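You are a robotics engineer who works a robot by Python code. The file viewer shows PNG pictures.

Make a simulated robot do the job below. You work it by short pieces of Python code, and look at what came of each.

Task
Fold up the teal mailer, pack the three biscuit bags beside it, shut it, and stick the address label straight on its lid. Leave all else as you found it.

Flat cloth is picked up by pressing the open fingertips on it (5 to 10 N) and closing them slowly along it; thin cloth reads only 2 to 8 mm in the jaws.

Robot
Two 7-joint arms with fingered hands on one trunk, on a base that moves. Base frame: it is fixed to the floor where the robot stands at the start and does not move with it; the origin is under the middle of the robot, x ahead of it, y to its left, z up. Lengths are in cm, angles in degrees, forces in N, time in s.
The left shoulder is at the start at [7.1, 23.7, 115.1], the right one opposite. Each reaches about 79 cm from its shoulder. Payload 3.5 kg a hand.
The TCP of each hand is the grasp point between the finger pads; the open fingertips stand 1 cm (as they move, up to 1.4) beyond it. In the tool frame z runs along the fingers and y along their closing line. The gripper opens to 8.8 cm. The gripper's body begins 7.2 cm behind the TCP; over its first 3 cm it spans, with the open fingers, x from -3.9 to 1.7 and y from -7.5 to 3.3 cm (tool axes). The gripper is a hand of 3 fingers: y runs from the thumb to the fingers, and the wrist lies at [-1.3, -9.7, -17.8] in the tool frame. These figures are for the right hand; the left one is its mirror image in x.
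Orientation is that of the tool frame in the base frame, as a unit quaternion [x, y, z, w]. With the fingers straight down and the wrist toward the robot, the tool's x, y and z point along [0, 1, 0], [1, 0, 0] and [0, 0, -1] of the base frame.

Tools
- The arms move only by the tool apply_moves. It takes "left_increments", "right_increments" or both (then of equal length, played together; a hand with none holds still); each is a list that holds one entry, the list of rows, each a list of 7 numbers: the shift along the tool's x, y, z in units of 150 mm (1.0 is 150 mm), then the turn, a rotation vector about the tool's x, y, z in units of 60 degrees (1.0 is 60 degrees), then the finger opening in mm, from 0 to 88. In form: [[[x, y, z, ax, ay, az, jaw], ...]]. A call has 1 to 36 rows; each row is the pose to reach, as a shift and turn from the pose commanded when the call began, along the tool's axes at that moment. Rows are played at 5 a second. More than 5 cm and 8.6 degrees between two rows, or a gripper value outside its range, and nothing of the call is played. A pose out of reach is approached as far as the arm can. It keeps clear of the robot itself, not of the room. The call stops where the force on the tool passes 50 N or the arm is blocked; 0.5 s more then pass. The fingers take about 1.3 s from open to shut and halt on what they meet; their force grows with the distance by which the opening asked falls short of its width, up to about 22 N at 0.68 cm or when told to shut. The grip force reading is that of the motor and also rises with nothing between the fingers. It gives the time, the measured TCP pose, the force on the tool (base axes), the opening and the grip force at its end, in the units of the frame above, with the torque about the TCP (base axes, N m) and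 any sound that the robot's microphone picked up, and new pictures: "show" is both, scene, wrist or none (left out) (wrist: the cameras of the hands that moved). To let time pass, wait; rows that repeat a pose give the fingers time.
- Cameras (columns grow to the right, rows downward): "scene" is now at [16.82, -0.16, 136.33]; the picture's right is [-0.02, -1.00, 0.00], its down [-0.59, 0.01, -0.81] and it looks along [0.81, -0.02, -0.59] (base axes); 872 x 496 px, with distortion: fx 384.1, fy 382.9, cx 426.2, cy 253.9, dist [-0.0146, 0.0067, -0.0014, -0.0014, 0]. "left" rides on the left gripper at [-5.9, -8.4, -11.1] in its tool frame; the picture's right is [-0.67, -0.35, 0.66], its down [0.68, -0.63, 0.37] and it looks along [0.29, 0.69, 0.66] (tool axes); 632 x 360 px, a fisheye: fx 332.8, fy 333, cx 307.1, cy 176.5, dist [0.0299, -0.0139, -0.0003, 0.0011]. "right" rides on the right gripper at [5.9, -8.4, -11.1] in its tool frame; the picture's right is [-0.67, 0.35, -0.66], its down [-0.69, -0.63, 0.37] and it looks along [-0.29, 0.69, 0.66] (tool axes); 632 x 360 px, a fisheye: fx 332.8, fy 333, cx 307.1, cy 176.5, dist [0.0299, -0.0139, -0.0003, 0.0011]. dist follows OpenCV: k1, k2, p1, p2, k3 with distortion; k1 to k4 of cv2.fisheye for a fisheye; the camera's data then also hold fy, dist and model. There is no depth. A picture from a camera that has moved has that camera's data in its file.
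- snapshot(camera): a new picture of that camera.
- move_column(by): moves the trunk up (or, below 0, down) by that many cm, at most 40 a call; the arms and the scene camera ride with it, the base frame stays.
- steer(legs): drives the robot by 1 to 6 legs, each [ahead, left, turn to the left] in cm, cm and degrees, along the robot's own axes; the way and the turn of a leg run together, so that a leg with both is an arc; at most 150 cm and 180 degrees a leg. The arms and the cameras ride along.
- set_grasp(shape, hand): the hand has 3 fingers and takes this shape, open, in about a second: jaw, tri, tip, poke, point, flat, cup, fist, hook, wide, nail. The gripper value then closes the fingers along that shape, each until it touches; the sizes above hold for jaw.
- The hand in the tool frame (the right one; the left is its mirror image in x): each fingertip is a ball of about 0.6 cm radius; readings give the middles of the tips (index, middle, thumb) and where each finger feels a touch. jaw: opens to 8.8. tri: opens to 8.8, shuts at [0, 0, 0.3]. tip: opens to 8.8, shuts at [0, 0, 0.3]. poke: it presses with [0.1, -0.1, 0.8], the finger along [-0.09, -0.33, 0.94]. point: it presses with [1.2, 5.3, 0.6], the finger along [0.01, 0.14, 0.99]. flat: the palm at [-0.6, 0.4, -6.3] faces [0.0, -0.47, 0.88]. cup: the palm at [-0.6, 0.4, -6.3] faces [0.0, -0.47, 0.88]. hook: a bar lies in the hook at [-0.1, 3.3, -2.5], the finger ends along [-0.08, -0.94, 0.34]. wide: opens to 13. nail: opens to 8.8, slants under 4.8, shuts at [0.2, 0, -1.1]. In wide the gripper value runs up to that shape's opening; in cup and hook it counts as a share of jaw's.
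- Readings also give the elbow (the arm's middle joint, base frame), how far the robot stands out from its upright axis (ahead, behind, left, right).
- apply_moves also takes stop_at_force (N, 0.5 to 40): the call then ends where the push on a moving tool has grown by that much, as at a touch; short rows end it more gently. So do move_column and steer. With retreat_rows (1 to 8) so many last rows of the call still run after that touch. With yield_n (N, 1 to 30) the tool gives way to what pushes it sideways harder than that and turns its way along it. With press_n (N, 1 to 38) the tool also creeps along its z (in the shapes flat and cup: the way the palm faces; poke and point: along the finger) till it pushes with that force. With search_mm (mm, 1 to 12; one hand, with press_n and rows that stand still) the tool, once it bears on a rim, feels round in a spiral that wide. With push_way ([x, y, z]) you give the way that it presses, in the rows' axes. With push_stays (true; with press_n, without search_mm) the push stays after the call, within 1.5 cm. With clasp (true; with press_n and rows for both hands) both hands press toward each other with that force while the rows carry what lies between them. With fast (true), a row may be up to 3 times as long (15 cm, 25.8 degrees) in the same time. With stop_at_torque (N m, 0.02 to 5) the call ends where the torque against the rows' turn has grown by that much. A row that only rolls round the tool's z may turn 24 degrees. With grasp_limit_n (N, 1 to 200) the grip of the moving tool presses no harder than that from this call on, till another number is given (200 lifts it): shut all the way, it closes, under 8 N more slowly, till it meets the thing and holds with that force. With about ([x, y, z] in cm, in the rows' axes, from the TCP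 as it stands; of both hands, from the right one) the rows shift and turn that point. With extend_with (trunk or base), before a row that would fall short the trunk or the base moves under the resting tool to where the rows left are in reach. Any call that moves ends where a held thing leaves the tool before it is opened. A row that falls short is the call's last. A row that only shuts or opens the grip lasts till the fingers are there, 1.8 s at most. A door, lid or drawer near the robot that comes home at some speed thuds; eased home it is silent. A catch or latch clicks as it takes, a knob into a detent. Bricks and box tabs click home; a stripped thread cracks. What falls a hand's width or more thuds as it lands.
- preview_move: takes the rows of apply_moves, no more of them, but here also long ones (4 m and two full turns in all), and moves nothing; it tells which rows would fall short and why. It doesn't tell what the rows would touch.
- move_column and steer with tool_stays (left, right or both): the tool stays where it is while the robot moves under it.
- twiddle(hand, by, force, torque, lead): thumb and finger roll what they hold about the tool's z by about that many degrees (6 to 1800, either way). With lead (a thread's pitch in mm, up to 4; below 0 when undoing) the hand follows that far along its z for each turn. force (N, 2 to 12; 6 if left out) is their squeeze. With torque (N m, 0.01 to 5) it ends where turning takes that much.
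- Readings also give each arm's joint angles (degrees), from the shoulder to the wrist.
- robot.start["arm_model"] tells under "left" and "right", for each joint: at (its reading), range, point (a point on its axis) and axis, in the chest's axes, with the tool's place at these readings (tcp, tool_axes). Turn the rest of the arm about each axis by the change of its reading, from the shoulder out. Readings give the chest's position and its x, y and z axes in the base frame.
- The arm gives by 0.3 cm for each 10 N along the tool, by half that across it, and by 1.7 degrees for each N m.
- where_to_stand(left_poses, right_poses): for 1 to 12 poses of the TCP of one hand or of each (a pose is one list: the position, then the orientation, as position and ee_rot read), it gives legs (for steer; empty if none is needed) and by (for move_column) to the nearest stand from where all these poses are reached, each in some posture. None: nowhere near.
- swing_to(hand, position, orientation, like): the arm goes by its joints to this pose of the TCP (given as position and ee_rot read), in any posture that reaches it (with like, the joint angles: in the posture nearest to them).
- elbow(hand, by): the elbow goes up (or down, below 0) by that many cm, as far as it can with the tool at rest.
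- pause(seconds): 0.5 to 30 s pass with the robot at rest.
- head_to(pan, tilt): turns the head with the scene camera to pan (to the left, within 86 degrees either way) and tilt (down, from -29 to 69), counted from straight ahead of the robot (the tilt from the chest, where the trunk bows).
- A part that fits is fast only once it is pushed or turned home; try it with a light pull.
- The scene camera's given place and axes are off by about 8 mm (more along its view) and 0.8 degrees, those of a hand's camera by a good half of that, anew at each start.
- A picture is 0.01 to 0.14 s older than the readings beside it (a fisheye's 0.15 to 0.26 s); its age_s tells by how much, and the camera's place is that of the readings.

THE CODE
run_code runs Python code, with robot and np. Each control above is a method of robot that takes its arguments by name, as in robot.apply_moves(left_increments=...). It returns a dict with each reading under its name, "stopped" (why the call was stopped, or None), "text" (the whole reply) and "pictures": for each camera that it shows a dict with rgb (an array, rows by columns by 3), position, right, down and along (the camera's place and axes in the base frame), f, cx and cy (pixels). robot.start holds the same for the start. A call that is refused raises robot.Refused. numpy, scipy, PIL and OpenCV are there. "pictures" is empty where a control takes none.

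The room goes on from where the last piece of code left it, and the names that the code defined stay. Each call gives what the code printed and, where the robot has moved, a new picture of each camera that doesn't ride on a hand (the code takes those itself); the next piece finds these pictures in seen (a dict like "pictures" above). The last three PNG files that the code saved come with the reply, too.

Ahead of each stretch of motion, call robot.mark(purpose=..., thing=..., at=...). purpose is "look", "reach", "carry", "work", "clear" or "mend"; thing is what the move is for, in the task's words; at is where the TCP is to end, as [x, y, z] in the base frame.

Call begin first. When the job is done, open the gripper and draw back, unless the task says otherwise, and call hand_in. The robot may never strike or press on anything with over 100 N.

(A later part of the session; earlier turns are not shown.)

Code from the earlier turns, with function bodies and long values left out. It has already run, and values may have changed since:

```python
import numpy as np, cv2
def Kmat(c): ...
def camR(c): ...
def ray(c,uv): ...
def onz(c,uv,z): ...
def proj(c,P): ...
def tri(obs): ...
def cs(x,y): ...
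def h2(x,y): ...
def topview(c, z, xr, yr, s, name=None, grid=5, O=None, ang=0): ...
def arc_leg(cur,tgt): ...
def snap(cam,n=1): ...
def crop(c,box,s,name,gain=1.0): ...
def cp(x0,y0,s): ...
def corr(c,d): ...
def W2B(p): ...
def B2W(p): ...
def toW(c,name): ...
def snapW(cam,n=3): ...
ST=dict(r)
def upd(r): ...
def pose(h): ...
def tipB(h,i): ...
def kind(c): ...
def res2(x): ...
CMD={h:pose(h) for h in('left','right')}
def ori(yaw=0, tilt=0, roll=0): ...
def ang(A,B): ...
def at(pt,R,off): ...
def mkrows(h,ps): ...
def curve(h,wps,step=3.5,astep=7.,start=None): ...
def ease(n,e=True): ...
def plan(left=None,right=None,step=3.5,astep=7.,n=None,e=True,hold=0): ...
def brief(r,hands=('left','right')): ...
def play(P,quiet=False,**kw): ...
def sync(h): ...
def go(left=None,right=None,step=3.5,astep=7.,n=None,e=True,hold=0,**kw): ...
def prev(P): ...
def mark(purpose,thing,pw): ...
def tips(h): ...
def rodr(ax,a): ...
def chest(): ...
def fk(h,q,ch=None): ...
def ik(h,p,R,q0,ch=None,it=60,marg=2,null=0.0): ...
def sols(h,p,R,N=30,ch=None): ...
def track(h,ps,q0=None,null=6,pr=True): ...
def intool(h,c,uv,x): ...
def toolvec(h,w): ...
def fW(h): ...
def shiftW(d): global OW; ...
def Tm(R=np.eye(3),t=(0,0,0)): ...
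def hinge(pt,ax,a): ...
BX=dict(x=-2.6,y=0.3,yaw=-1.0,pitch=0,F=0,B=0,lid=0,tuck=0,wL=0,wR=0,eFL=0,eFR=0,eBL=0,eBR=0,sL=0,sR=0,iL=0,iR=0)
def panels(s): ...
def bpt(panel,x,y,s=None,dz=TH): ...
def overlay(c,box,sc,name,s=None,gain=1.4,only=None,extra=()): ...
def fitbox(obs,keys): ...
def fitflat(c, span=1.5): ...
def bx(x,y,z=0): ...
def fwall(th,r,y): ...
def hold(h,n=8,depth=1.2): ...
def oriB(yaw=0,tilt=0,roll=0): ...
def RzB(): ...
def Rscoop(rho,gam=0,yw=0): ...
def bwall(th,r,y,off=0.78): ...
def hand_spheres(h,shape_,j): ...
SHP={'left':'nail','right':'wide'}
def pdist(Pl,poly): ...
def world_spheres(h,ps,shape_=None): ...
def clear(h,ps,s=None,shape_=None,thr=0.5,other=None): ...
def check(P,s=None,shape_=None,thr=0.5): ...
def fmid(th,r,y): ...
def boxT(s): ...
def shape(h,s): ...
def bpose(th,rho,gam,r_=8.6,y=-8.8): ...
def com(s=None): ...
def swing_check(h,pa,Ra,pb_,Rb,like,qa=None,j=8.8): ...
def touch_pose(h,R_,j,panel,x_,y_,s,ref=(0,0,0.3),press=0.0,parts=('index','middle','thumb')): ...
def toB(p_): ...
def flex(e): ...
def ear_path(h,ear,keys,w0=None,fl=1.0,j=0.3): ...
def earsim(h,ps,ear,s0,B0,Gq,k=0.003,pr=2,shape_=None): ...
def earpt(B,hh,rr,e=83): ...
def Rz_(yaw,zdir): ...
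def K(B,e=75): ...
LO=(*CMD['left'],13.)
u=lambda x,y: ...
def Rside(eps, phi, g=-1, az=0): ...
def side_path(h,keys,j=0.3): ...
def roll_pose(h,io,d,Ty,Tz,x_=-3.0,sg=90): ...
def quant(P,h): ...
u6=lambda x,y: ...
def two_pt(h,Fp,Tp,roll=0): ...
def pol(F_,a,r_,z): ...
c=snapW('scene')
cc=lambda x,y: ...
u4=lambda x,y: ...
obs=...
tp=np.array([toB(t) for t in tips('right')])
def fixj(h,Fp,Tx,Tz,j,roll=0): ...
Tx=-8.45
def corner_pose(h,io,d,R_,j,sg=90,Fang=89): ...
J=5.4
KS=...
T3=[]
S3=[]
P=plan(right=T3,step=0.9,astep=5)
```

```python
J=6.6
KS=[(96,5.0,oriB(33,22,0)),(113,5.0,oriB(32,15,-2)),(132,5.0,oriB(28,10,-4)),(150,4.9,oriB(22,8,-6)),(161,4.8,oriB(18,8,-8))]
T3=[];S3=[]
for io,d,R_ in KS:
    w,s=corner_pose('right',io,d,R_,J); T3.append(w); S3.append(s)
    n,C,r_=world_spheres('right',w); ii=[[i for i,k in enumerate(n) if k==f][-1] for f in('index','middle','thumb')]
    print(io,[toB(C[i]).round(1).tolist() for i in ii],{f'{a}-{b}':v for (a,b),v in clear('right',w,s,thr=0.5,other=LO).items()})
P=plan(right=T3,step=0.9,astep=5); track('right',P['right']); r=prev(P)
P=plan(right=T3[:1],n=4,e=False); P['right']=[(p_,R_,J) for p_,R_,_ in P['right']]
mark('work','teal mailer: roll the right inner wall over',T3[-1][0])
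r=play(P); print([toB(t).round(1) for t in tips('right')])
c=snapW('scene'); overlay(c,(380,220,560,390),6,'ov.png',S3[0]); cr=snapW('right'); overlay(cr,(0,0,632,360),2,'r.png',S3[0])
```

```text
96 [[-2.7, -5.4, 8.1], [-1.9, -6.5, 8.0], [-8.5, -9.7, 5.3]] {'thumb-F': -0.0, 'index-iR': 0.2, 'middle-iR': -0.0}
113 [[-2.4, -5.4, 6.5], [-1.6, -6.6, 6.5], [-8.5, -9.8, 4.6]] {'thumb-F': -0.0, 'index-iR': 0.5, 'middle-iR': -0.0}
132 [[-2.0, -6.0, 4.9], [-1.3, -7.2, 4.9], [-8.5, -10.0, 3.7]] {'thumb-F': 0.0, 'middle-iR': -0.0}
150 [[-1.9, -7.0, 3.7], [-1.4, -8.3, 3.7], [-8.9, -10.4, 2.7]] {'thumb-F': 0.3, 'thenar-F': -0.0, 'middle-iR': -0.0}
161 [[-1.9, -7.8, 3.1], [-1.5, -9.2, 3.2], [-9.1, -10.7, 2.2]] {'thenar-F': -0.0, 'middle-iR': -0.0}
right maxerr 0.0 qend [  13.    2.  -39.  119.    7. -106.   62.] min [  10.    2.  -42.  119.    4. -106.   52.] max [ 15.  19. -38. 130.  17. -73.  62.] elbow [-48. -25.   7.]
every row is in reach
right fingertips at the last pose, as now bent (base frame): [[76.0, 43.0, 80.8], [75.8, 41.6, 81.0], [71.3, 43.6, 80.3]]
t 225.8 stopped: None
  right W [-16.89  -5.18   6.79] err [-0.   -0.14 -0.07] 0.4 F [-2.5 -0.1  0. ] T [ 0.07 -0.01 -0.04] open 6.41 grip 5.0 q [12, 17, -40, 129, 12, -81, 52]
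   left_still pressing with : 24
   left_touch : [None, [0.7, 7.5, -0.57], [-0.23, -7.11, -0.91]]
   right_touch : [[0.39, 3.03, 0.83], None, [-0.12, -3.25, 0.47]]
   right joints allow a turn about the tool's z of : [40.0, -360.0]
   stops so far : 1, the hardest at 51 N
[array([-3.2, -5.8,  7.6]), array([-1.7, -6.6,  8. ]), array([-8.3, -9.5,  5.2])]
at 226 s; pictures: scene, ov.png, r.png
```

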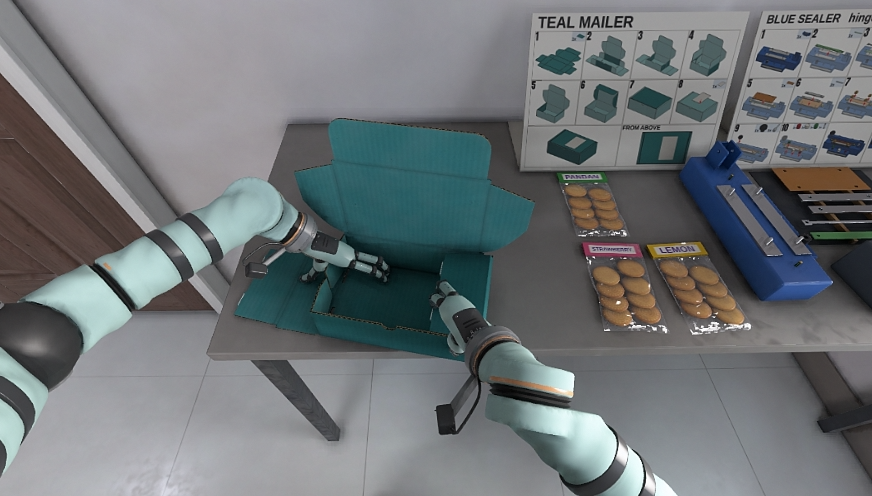

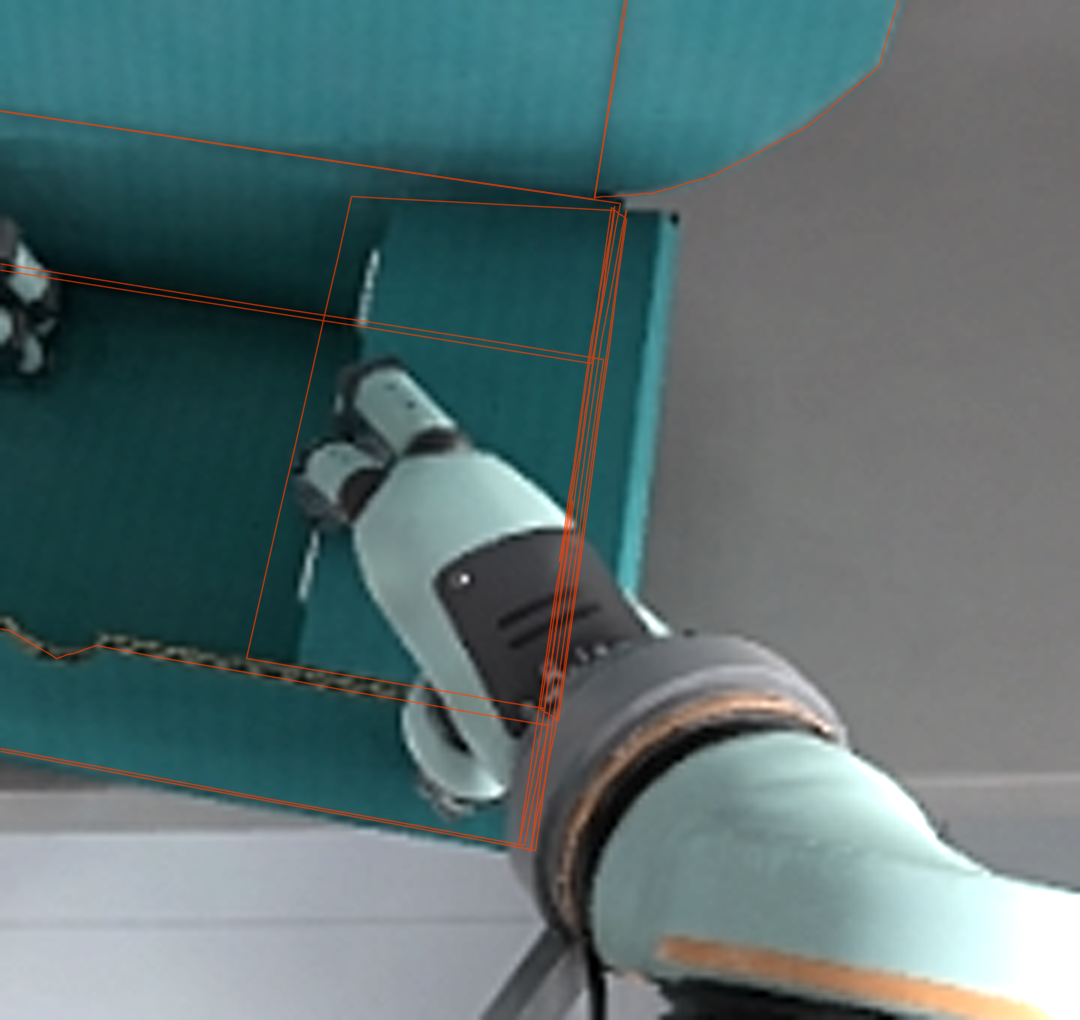

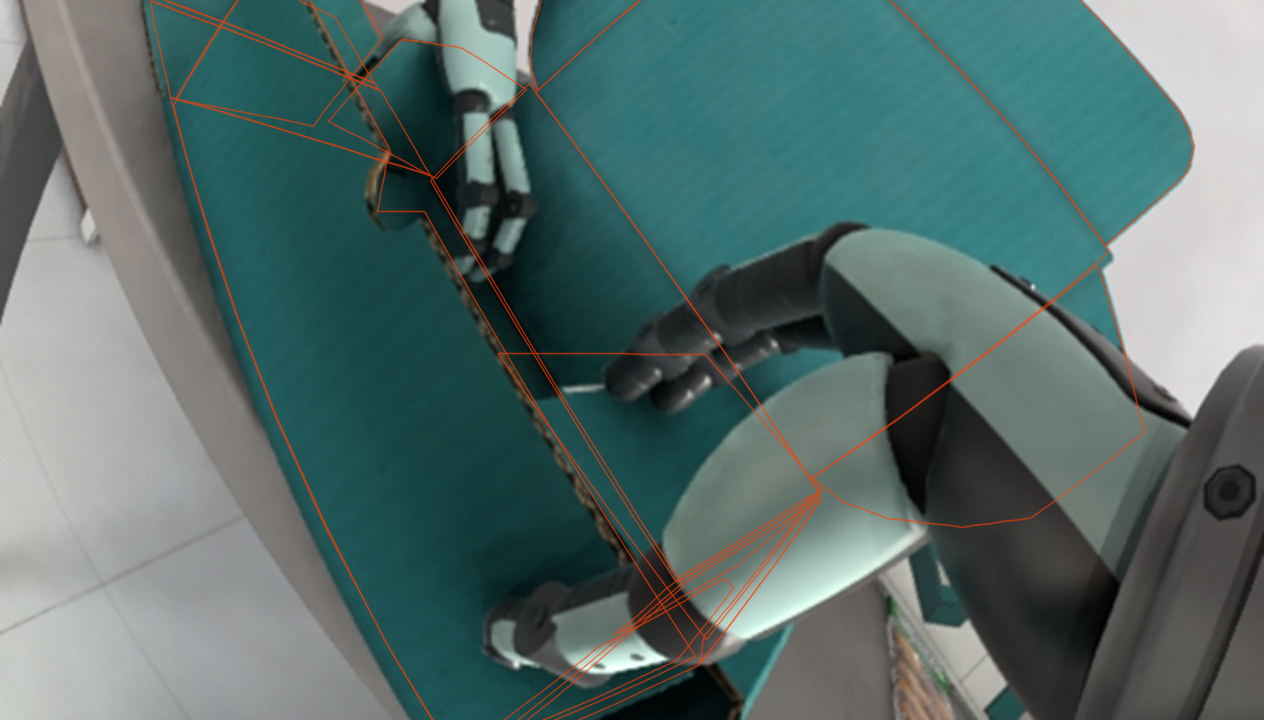

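```python
sync('right'); p_,R_=CMD['right']
r=go(right=[(p_+RzB()@[-0.05,1.2,0.05],R_,J)],n=3,e=False); print([toB(t).round(1) for t in tips('right')],ST['right_fingertips'])
c=snapW('scene'); overlay(c,(380,220,560,390),6,'ov.png',S3[0]); cr=snapW('right'); overlay(cr,(0,0,632,360),2,'r.png',S3[0])
```

```text
t 226.9 stopped: None
  right W [-16.75  -4.     6.78] err [-0.1  -0.01 -0.05] 0.2 F [-0.3 -0.7  0.3] T [ 0.   -0.03  0.01] open 6.09 grip 0.7 q [13, 14, -41, 128, 10, -81, 53]
   left_still pressing with : 24
   left_touch : [None, [0.79, 7.48, -0.53], [-0.28, -7.06, -0.86]]
   right_touch : [None, [-1.31, 4.2, 0.98], [-0.27, -3.24, 0.31]]
   right joints allow a turn about the tool's z of : [30.0, -360.0]
   stops so far : 1, the hardest at 51 N
[array([-3.3, -4.6,  7.6]), array([-1.8, -5.4,  8. ]), array([-8.4, -8.4,  5. ])] [[0.55, 3.19, 0.43], [-0.99, 4.08, 0.35], [0.09, -3.67, 0.39]]
at 227 s; pictures: scene, ov.png, r.png
```

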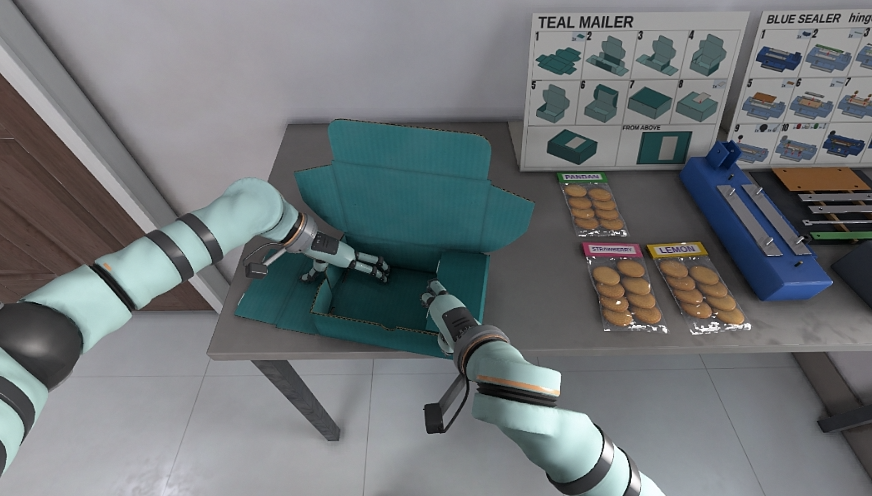

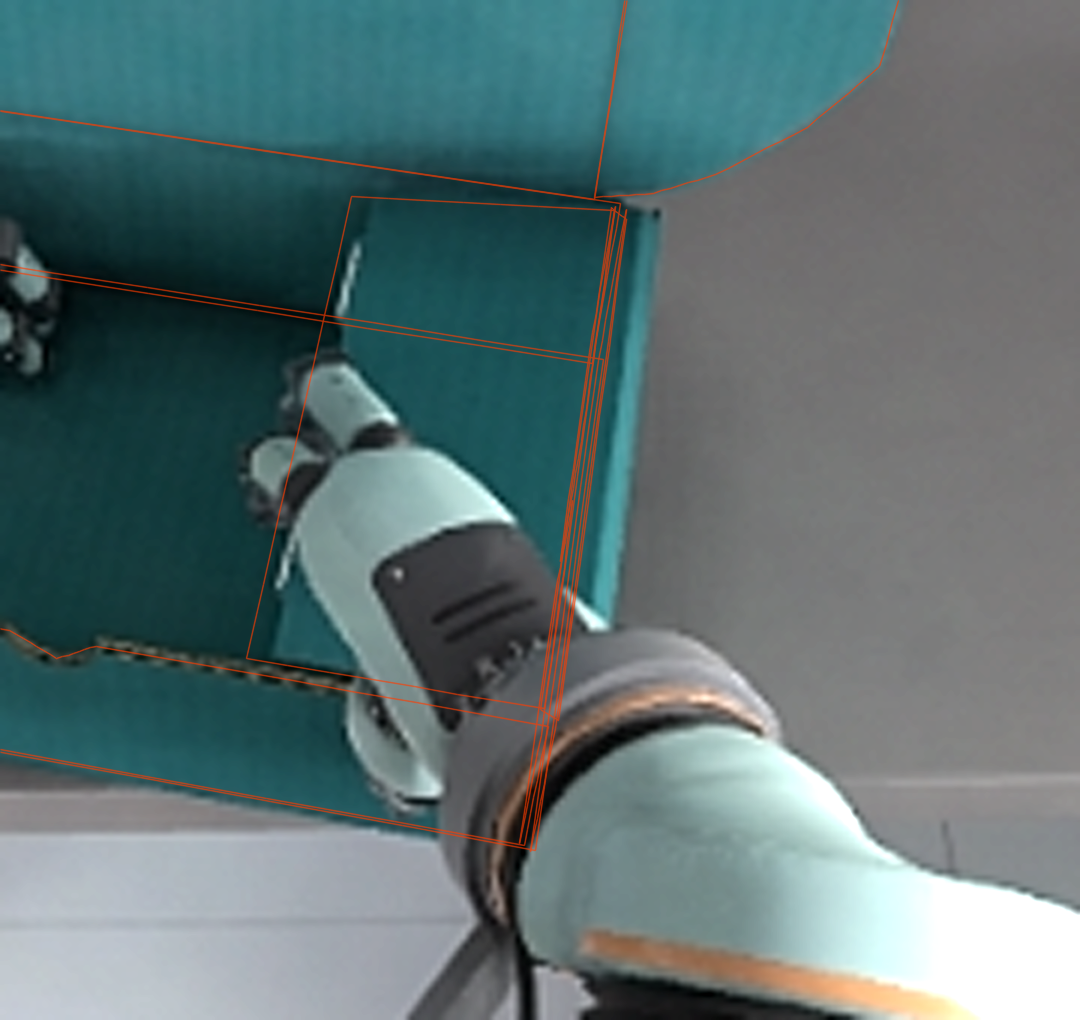

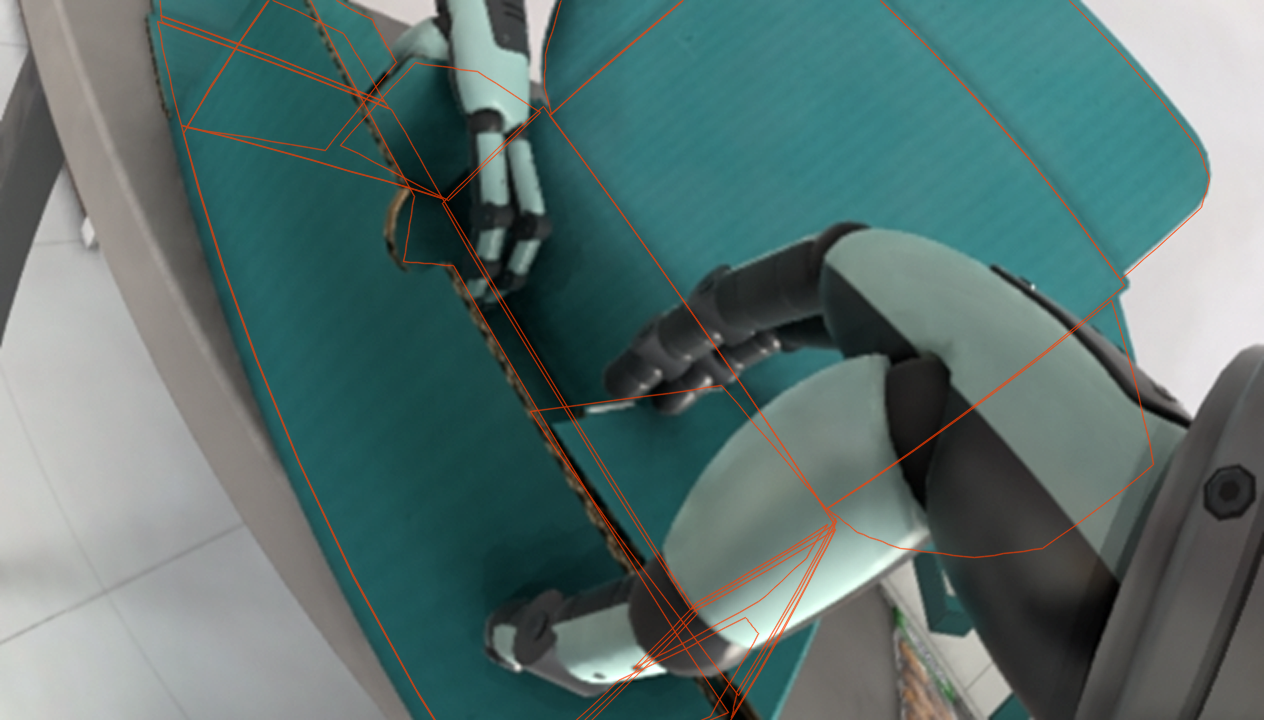

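```python
sync('right'); MT=np.array([-0.99,4.08,0.35]); TT=np.array([0.09,-3.67,0.39])
def mpose(Y,z,R_,Tx=-8.45):
    p_=at(bx(-1.8,Y,z),R_,MT); dx=Tx-toB(p_+R_@TT)[0]; return (p_+RzB()@[dx,0,0],R_,J)
T4=[mpose(-5.55,6.3,oriB(32,16,0)),mpose(-6.35,4.75,oriB(31,11,-2)),mpose(-7.3,3.7,oriB(29,8,-4),-8.55)]
for w in T4: print(toB(w[0]+w[1]@MT).round(1),toB(w[0]+w[1]@TT).round(1),{f'{a}-{b}':v for (a,b),v in clear('right',w,dict(BX,F=89,sR=86,iR=150),thr=0.5,other=LO).items()})
P=plan(right=T4[:2],step=0.7,astep=5,e=False)
r=play(P,stop_at_force=12); print([toB(t).round(1) for t in tips('right')],ST['right_fingertips'])
s=dict(BX,F=89,sR=86,iR=129)
c=snapW('scene'); overlay(c,(380,220,560,390),6,'ov.png',s); cr=snapW('right'); overlay(cr,(0,0,632,360),2,'r.png',s); cl=snapW('left'); overlay(cl,(60,0,400,200),3,'l.png',s,gain=1.8)
```

```text
[-1.6 -5.5  6.3] [-8.4 -8.6  4.1] {'thumb-F': 0.1}
[-1.4 -6.4  4.8] [-8.5 -9.3  3.2] {'thumb-F': 0.1, 'thenar-F': 0.4}
[-1.3 -7.3  3.7] [ -8.5 -10.1   2.5] {'thumb-F': 0.2, 'thenar-F': -0.1}
t 228.5 stopped: None
  right W [-16.8   -4.8    4.37] err [-0.1   0.09  0.09] 0.3 F [-0.9  1.8  2.5] T [-0.02 -0.05  0.07] open 6.05 grip 0.4 q [17, 11, -40, 124, 20, -97, 56]
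   left_still pressing with : 24
   left_touch : [None, [0.78, 7.5, -0.56], [-0.16, -7.1, -0.85]]
   right_touch : [None, [-1.23, 4.25, 0.95], [-0.24, -3.08, 0.51]]
   right joints allow a turn about the tool's z of : [30.0, -300.0]
   stops so far : 1, the hardest at 51 N
[array([-3. , -5.4,  4.5]), array([-1.7, -6.1,  4.9]), array([-8.5, -9.3,  3.4])] [[0.55, 3.19, 0.43], [-0.8, 4.04, 0.26], [0.08, -3.62, 0.28]]
at 229 s; pictures: scene, ov.png, r.png, l.png
```

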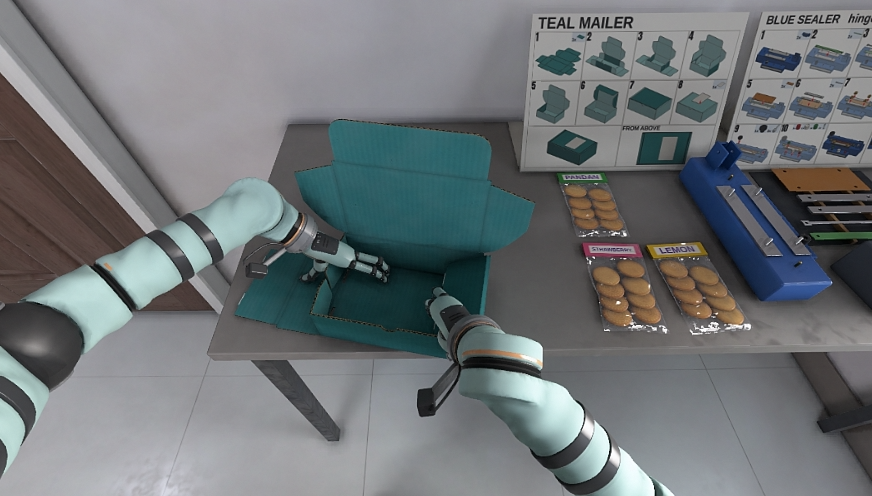

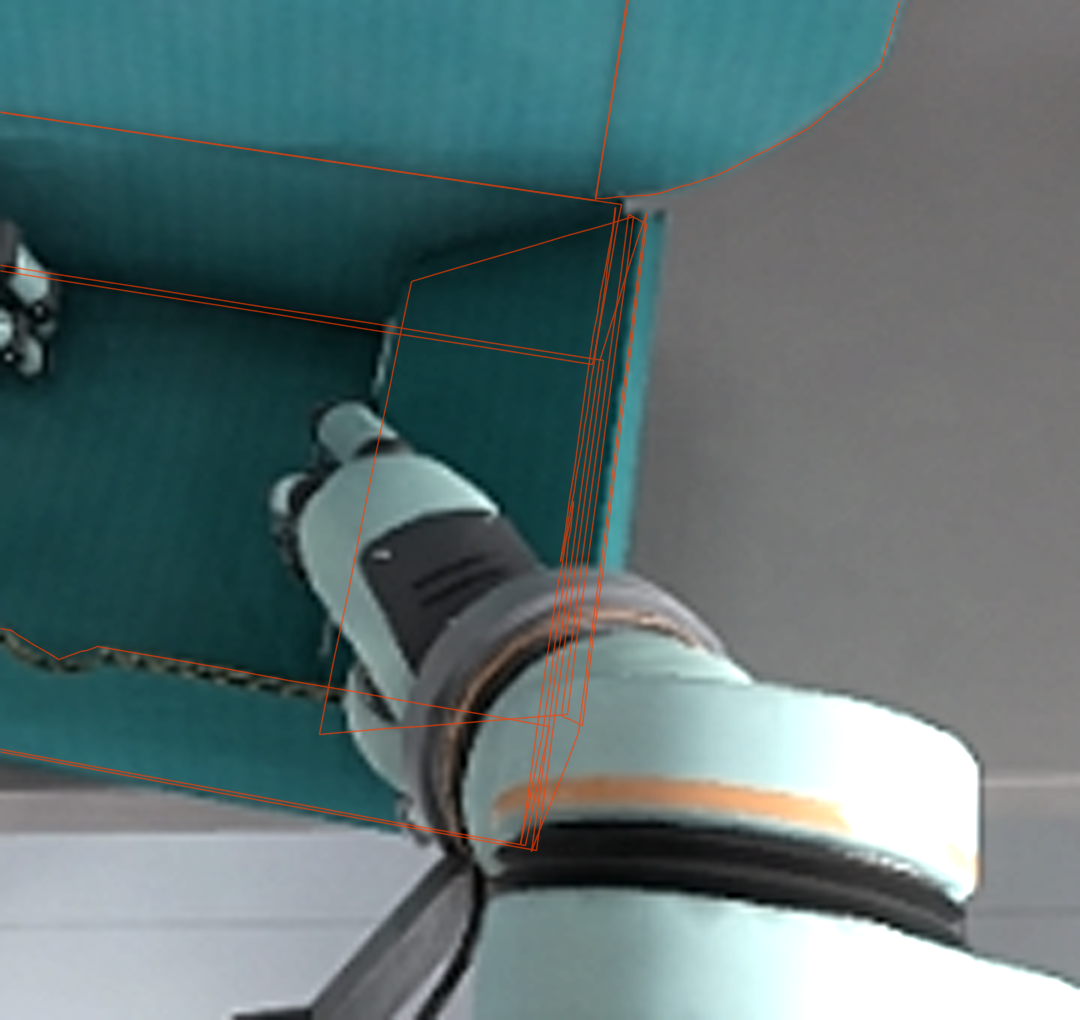

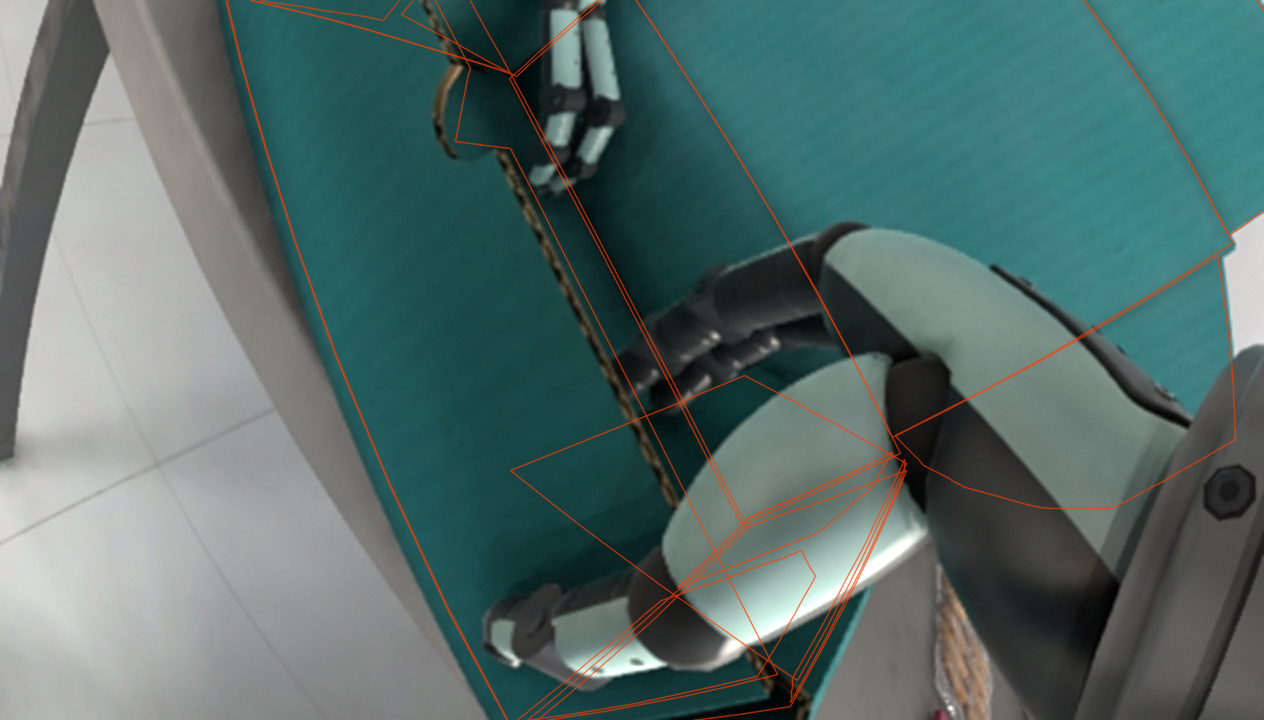

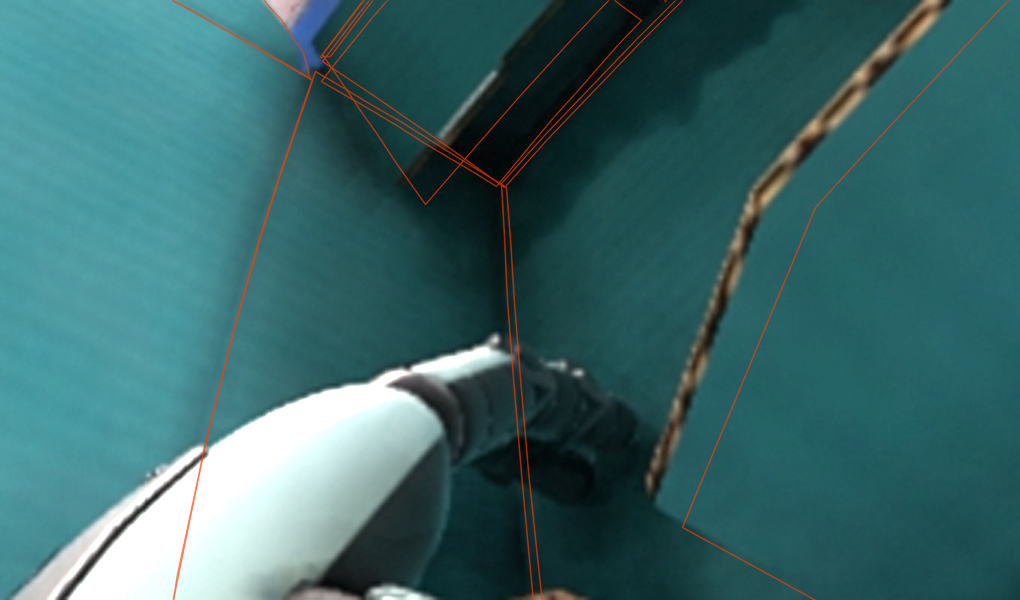

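```python
T4=[mpose(-7.25,3.85,oriB(29,9,-4),-8.5),mpose(-8.4,3.25,oriB(25,8,-6),-8.7)]
P=plan(right=T4,step=0.6,astep=5,e=False)
r=play(P,stop_at_force=10); print([toB(t).round(1) for t in tips('right')],ST['right_fingertips'])
s=dict(BX,F=89,sR=89,iR=150)
c=snapW('scene'); overlay(c,(380,220,560,390),6,'ov.png',s); cr=snapW('right'); overlay(cr,(0,0,632,360),2,'r.png',s); cl=snapW('left'); overlay(cl,(60,0,400,200),3,'l.png',s,gain=1.8)
```

```text
t 230.2 stopped: stopped in row 4 (right hand): the held thing left the tool; the commanded pose is now the measured one
  right W [-17.11  -6.31   3.18] err [-0.04  0.14  0.26] 0.5 F [0.5 2.7 0.8] T [ 0.   -0.01  0.1 ] open 6.82 grip 0.1 q [18, 12, -42, 122, 19, -105, 66]
   left_still pressing with : 24
   left_touch : [None, [0.78, 7.49, -0.55], [-0.07, -7.03, -0.89]]
   right_touch : [None, [-1.34, 4.09, 1.04], None]
   right joints allow a turn about the tool's z of : [30.0, -320.0]
   stops so far : 1, the hardest at 51 N
   stopped in row 4 (right hand) : the held thing left the tool; the commanded pose is now the measured one
[array([-2.2, -6.9,  3.3]), array([-1.5, -8.3,  3.5]), array([ -9. , -10.7,   2.3])] [[0.57, 3.87, 0.37], [-1.01, 3.96, 0.36], [0.01, -3.95, 0.33]]
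at 230 s; pictures: scene, ov.png, r.png, l.png
```

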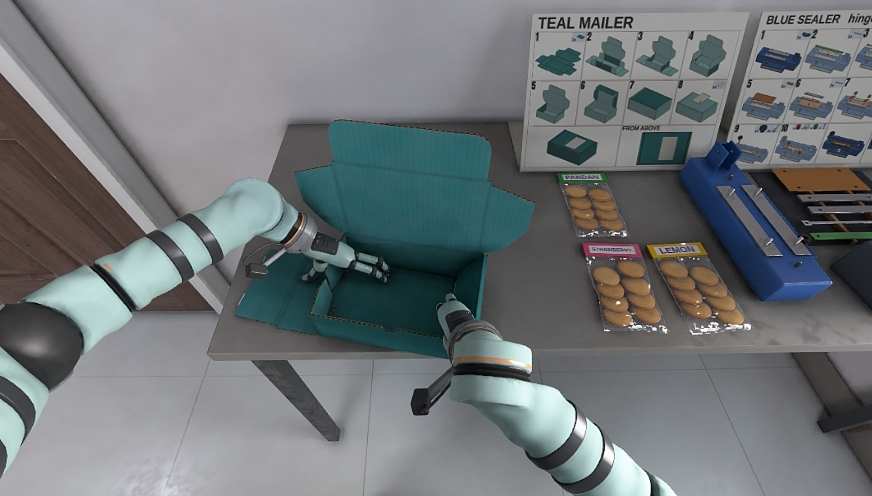

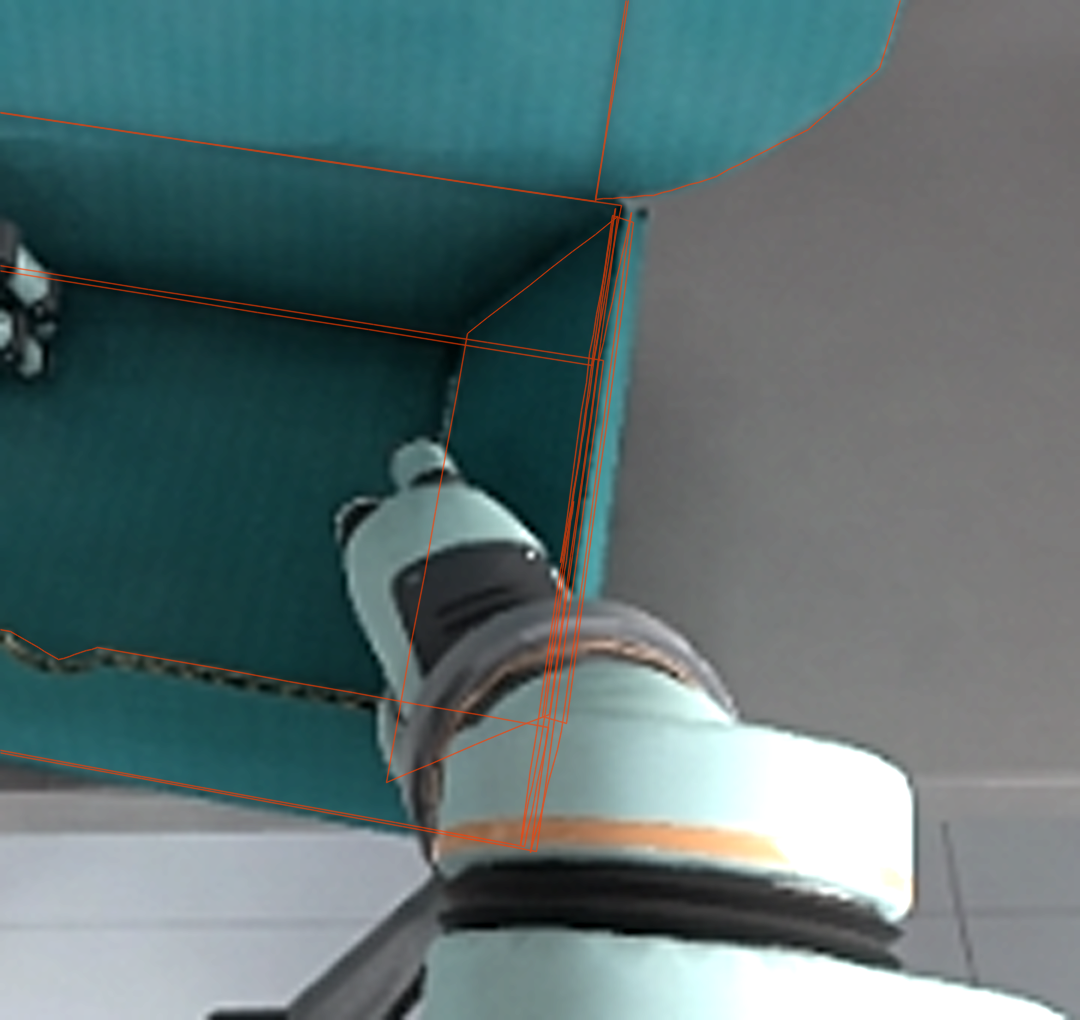

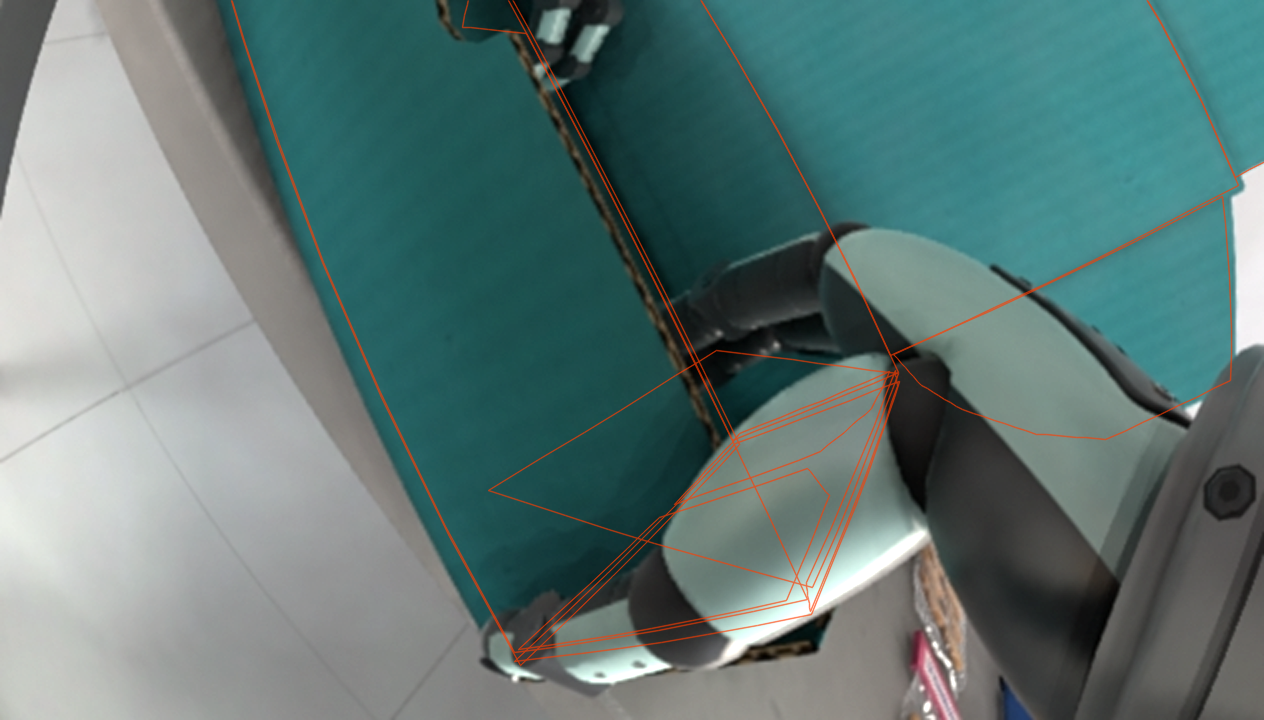

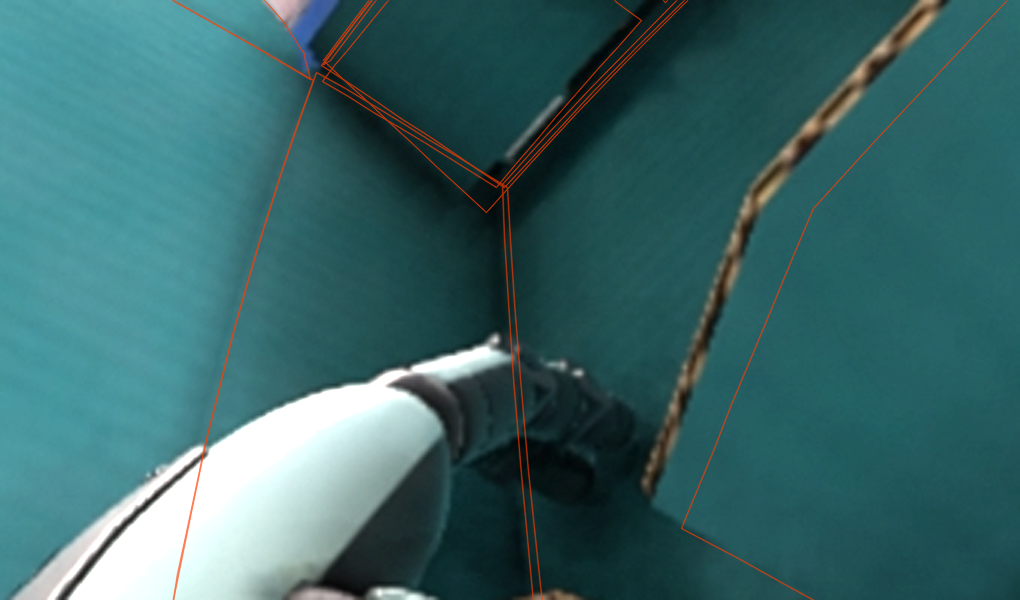

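```python
sync('right'); MT=np.array([-0.95,3.92,0.35]); BX.update(F=87,sR=87,iR=150)
T5=[(at(bx(*m_),R_,MT),R_,J) for m_,R_ in [((-2.0,-8.6,3.3),oriB(40,10,-5)),((-2.5,-8.8,3.2),oriB(60,10,-2)),((-2.8,-8.9,3.1),oriB(78,8)),((-2.8,-9.0,3.0),oriB(90,4))]]
P=plan(right=T5,step=1.5,astep=7); check(P,thr=0.5); track('right',P['right']); r=prev(P)
if 'every row is in reach' in r['text']:
    r=play(P); print([toB(t).round(1) for t in tips('right')],ST['right_fingertips'])
    s=dict(BX,F=87,sR=88,iR=156)
    c=snapW('scene'); overlay(c,(380,220,560,390),6,'ov.png',s); cr=snapW('right'); overlay(cr,(0,0,632,360),2,'r.png',s); cl=snapW('left'); overlay(cl,(60,0,400,200),3,'l.png',s,gain=1.8)
```

```text
right 11 rows; near: {'thumb-F': [0.2, 0, 2], 'thenar-F': [-0.4, 0, 3], 'thumb-eFR': [0.2, 0, 2], 'thenar-eFR': [-0.2, 0, 3], 'middle-iR': [-0.7, 0, 10], 'thumb-sR': [0.3, 1, 2], 'thenar-sR': [-0.2, 1, 3], 'thenar-pR': [-0.0, 1, 3], 'thenar-iR': [0.2, 1, 2], 'index-iR': [-0.7, 2, 10]}
right maxerr 0.0 qend [ 45.  50. -54. 110.  90. -59.  -8.] min [  19.   15.  -54.  110.   21. -102.   -8.] max [ 45.  51. -43. 125.  90. -56.  63.] elbow [-33. -45.  22.]
every row is in reach
right fingertips at the last pose, as now bent (base frame): [[74.7, 42.8, 80.9], [76.2, 42.1, 80.9], [71.2, 35.8, 80.5]]
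t 232.9 stopped: None
  right W [-16.1  -10.51   3.27] err [ 0.09 -0.05  0.19] 0.5 F [-0.3  2.3 -0.1] T [-0.03 -0.01  0.09] open 6.75 grip 0.1 q [43, 50, -51, 111, 90, -61, -7]
   left_still pressing with : 24
   left_touch : [None, [0.78, 7.43, -0.58], [-0.09, -7.04, -0.87]]
   right_touch : [[0.52, 3.52, 0.53], [-0.84, 3.45, 0.55], None]
   right joints allow a turn about the tool's z of : [130.0, -230.0]
   stops so far : 1, the hardest at 51 N
[array([-4.2, -9. ,  3.2]), array([-2.7, -9.1,  3.3]), array([ -3.7, -16.9,   2.7])] [[0.55, 3.99, 0.39], [-0.93, 3.88, 0.26], [0.01, -3.95, 0.33]]
at 233 s; pictures: scene, ov.png, r.png, l.png
```

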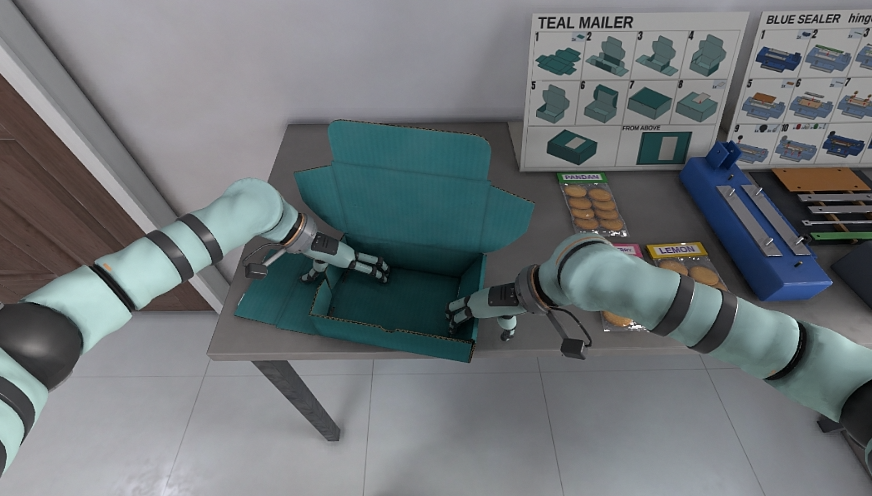

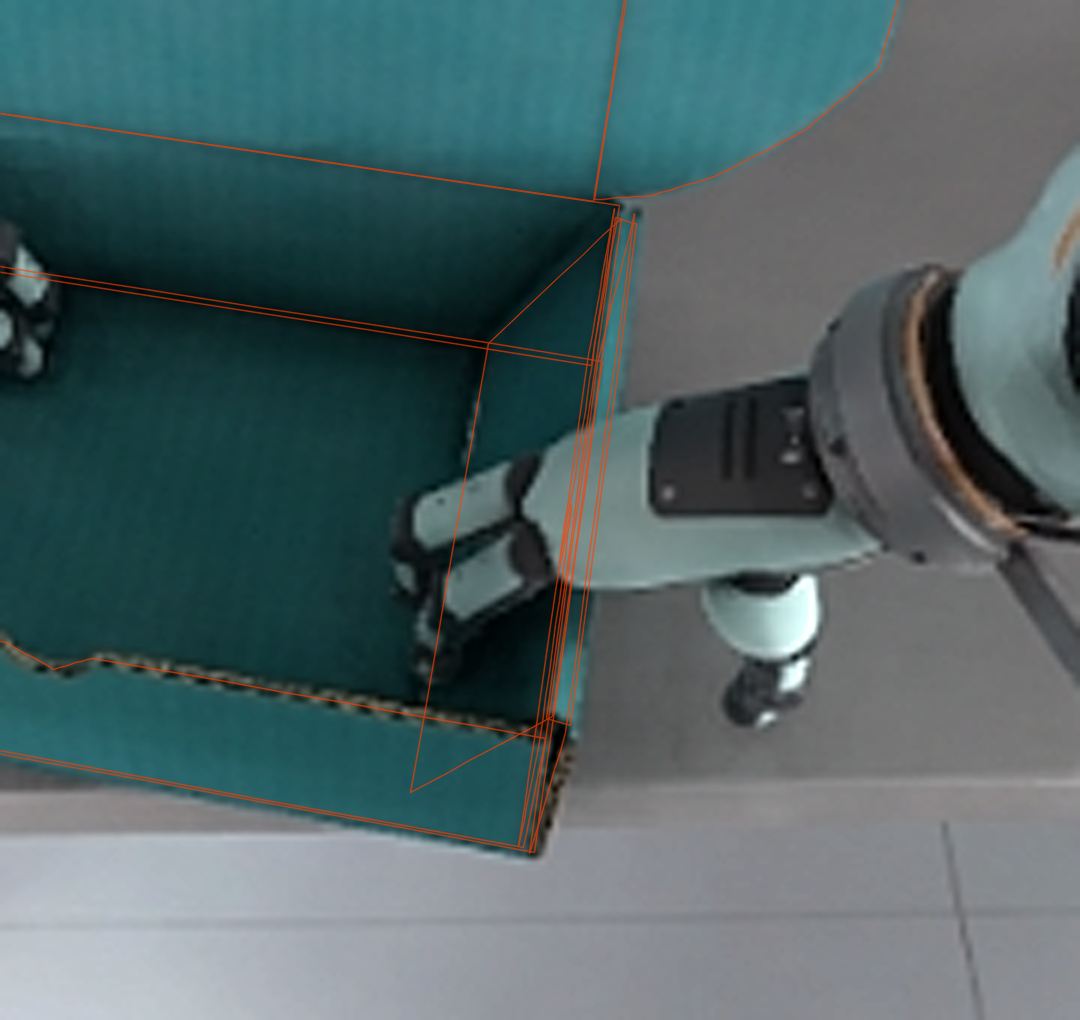

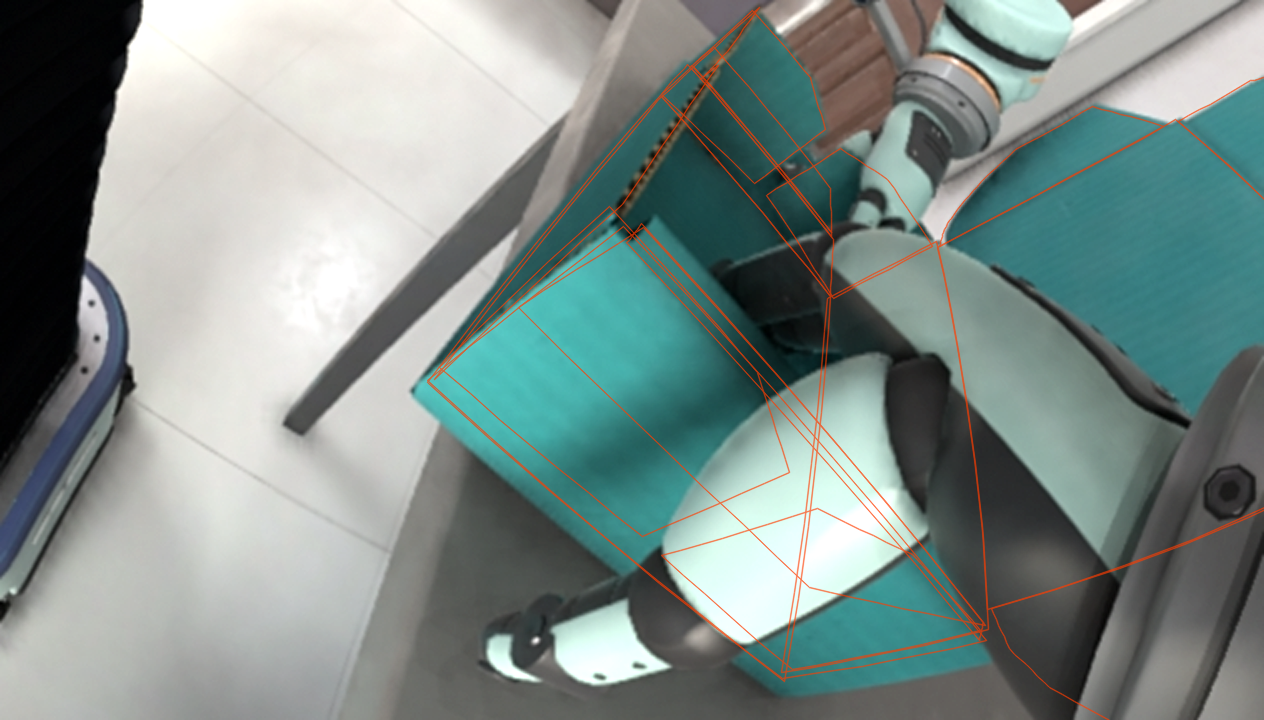

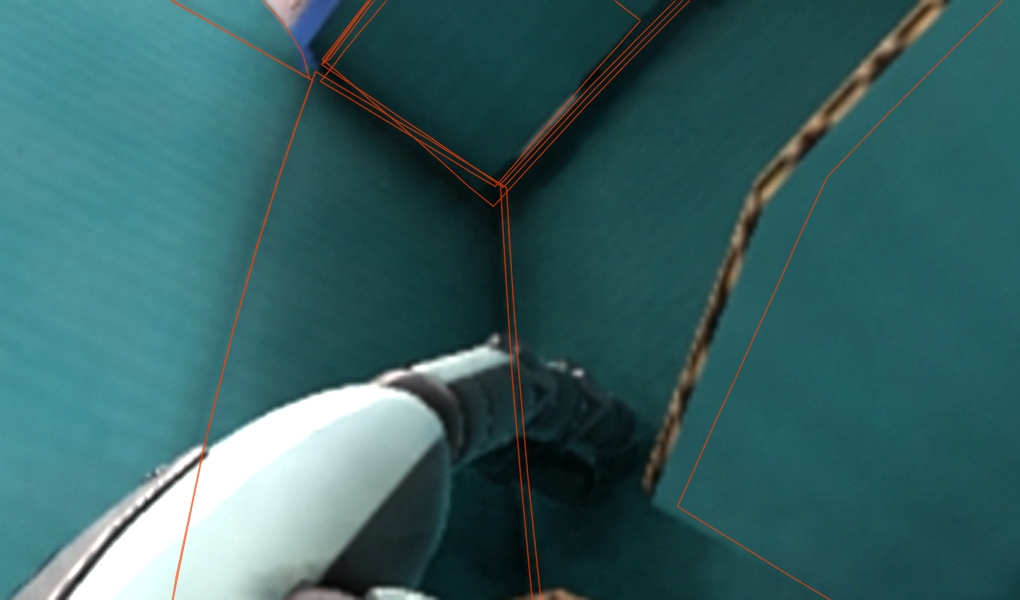

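```python
sync('right'); Rp=oriB(90,0)
rows=[(bx(-3.5,-12.8,3.1),oriB(90,3.5),5.8),(bx(-3.5,-12.4,3.0),oriB(90,2.5),4.8),(bx(-3.5,-12.0,2.9),oriB(90,1.5),3.8),(bx(-3.5,-11.8,2.8),oriB(90,0.5),2.8),(bx(-3.5,-11.75,2.75),Rp,1.8),(bx(-3.5,-11.75,2.7),Rp,0.9),(bx(-3.5,-11.75,2.7),Rp,0.0),(bx(-3.5,-11.75,2.7),Rp,0.0)]
mark('work','teal mailer: press the right inner wall home',rows[-1][0])
r=play({'right':rows}); print([toB(t).round(1) for t in tips('right')],ST['right_fingertips'])
s=dict(BX,F=87,sR=90,iR=180)
c=snapW('scene'); overlay(c,(380,220,560,390),6,'ov.png',s); cr=snapW('right'); overlay(cr,(0,0,632,360),2,'r.png',s); cl=snapW('left'); crop(cl,(140,0,300,100),6,'l.png',2.5)
```

```text
t 235.2 stopped: None
  right W [-15.78  -9.6    2.48] err [-0.08 -0.25 -0.22] 0.4 F [-1.7 -5.5  1.3] T [-0.01 -0.03  0.02] open 1.17 grip 21.6 q [47, 47, -54, 109, 87, -65, -2]
   left_mean force : [-2.56, 0.79, 24.4]
   left_still pressing with : 24
   left_touch : [None, [0.8, 7.47, -0.51], [-0.07, -7.12, -0.91]]
   right_mean force : [-3.37, -4.15, 0.92]
   right_touch : [[0.47, 0.61, 0.19], [-0.75, 0.61, 0.23], [0.13, -0.36, -0.04]]
   right joints allow a turn about the tool's z of : [130.0, -240.0]
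   stops so far : 1, the hardest at 51 N
[array([ -4.1, -11.1,   2.2]), array([ -2.7, -11.1,   2.3]), array([ -3.6, -12.7,   2.5])] [[0.52, 0.89, 0.24], [-0.79, 0.95, 0.22], [0.05, -0.66, -0.06]]
at 235 s; pictures: scene, ov.png, r.png, l.png
```

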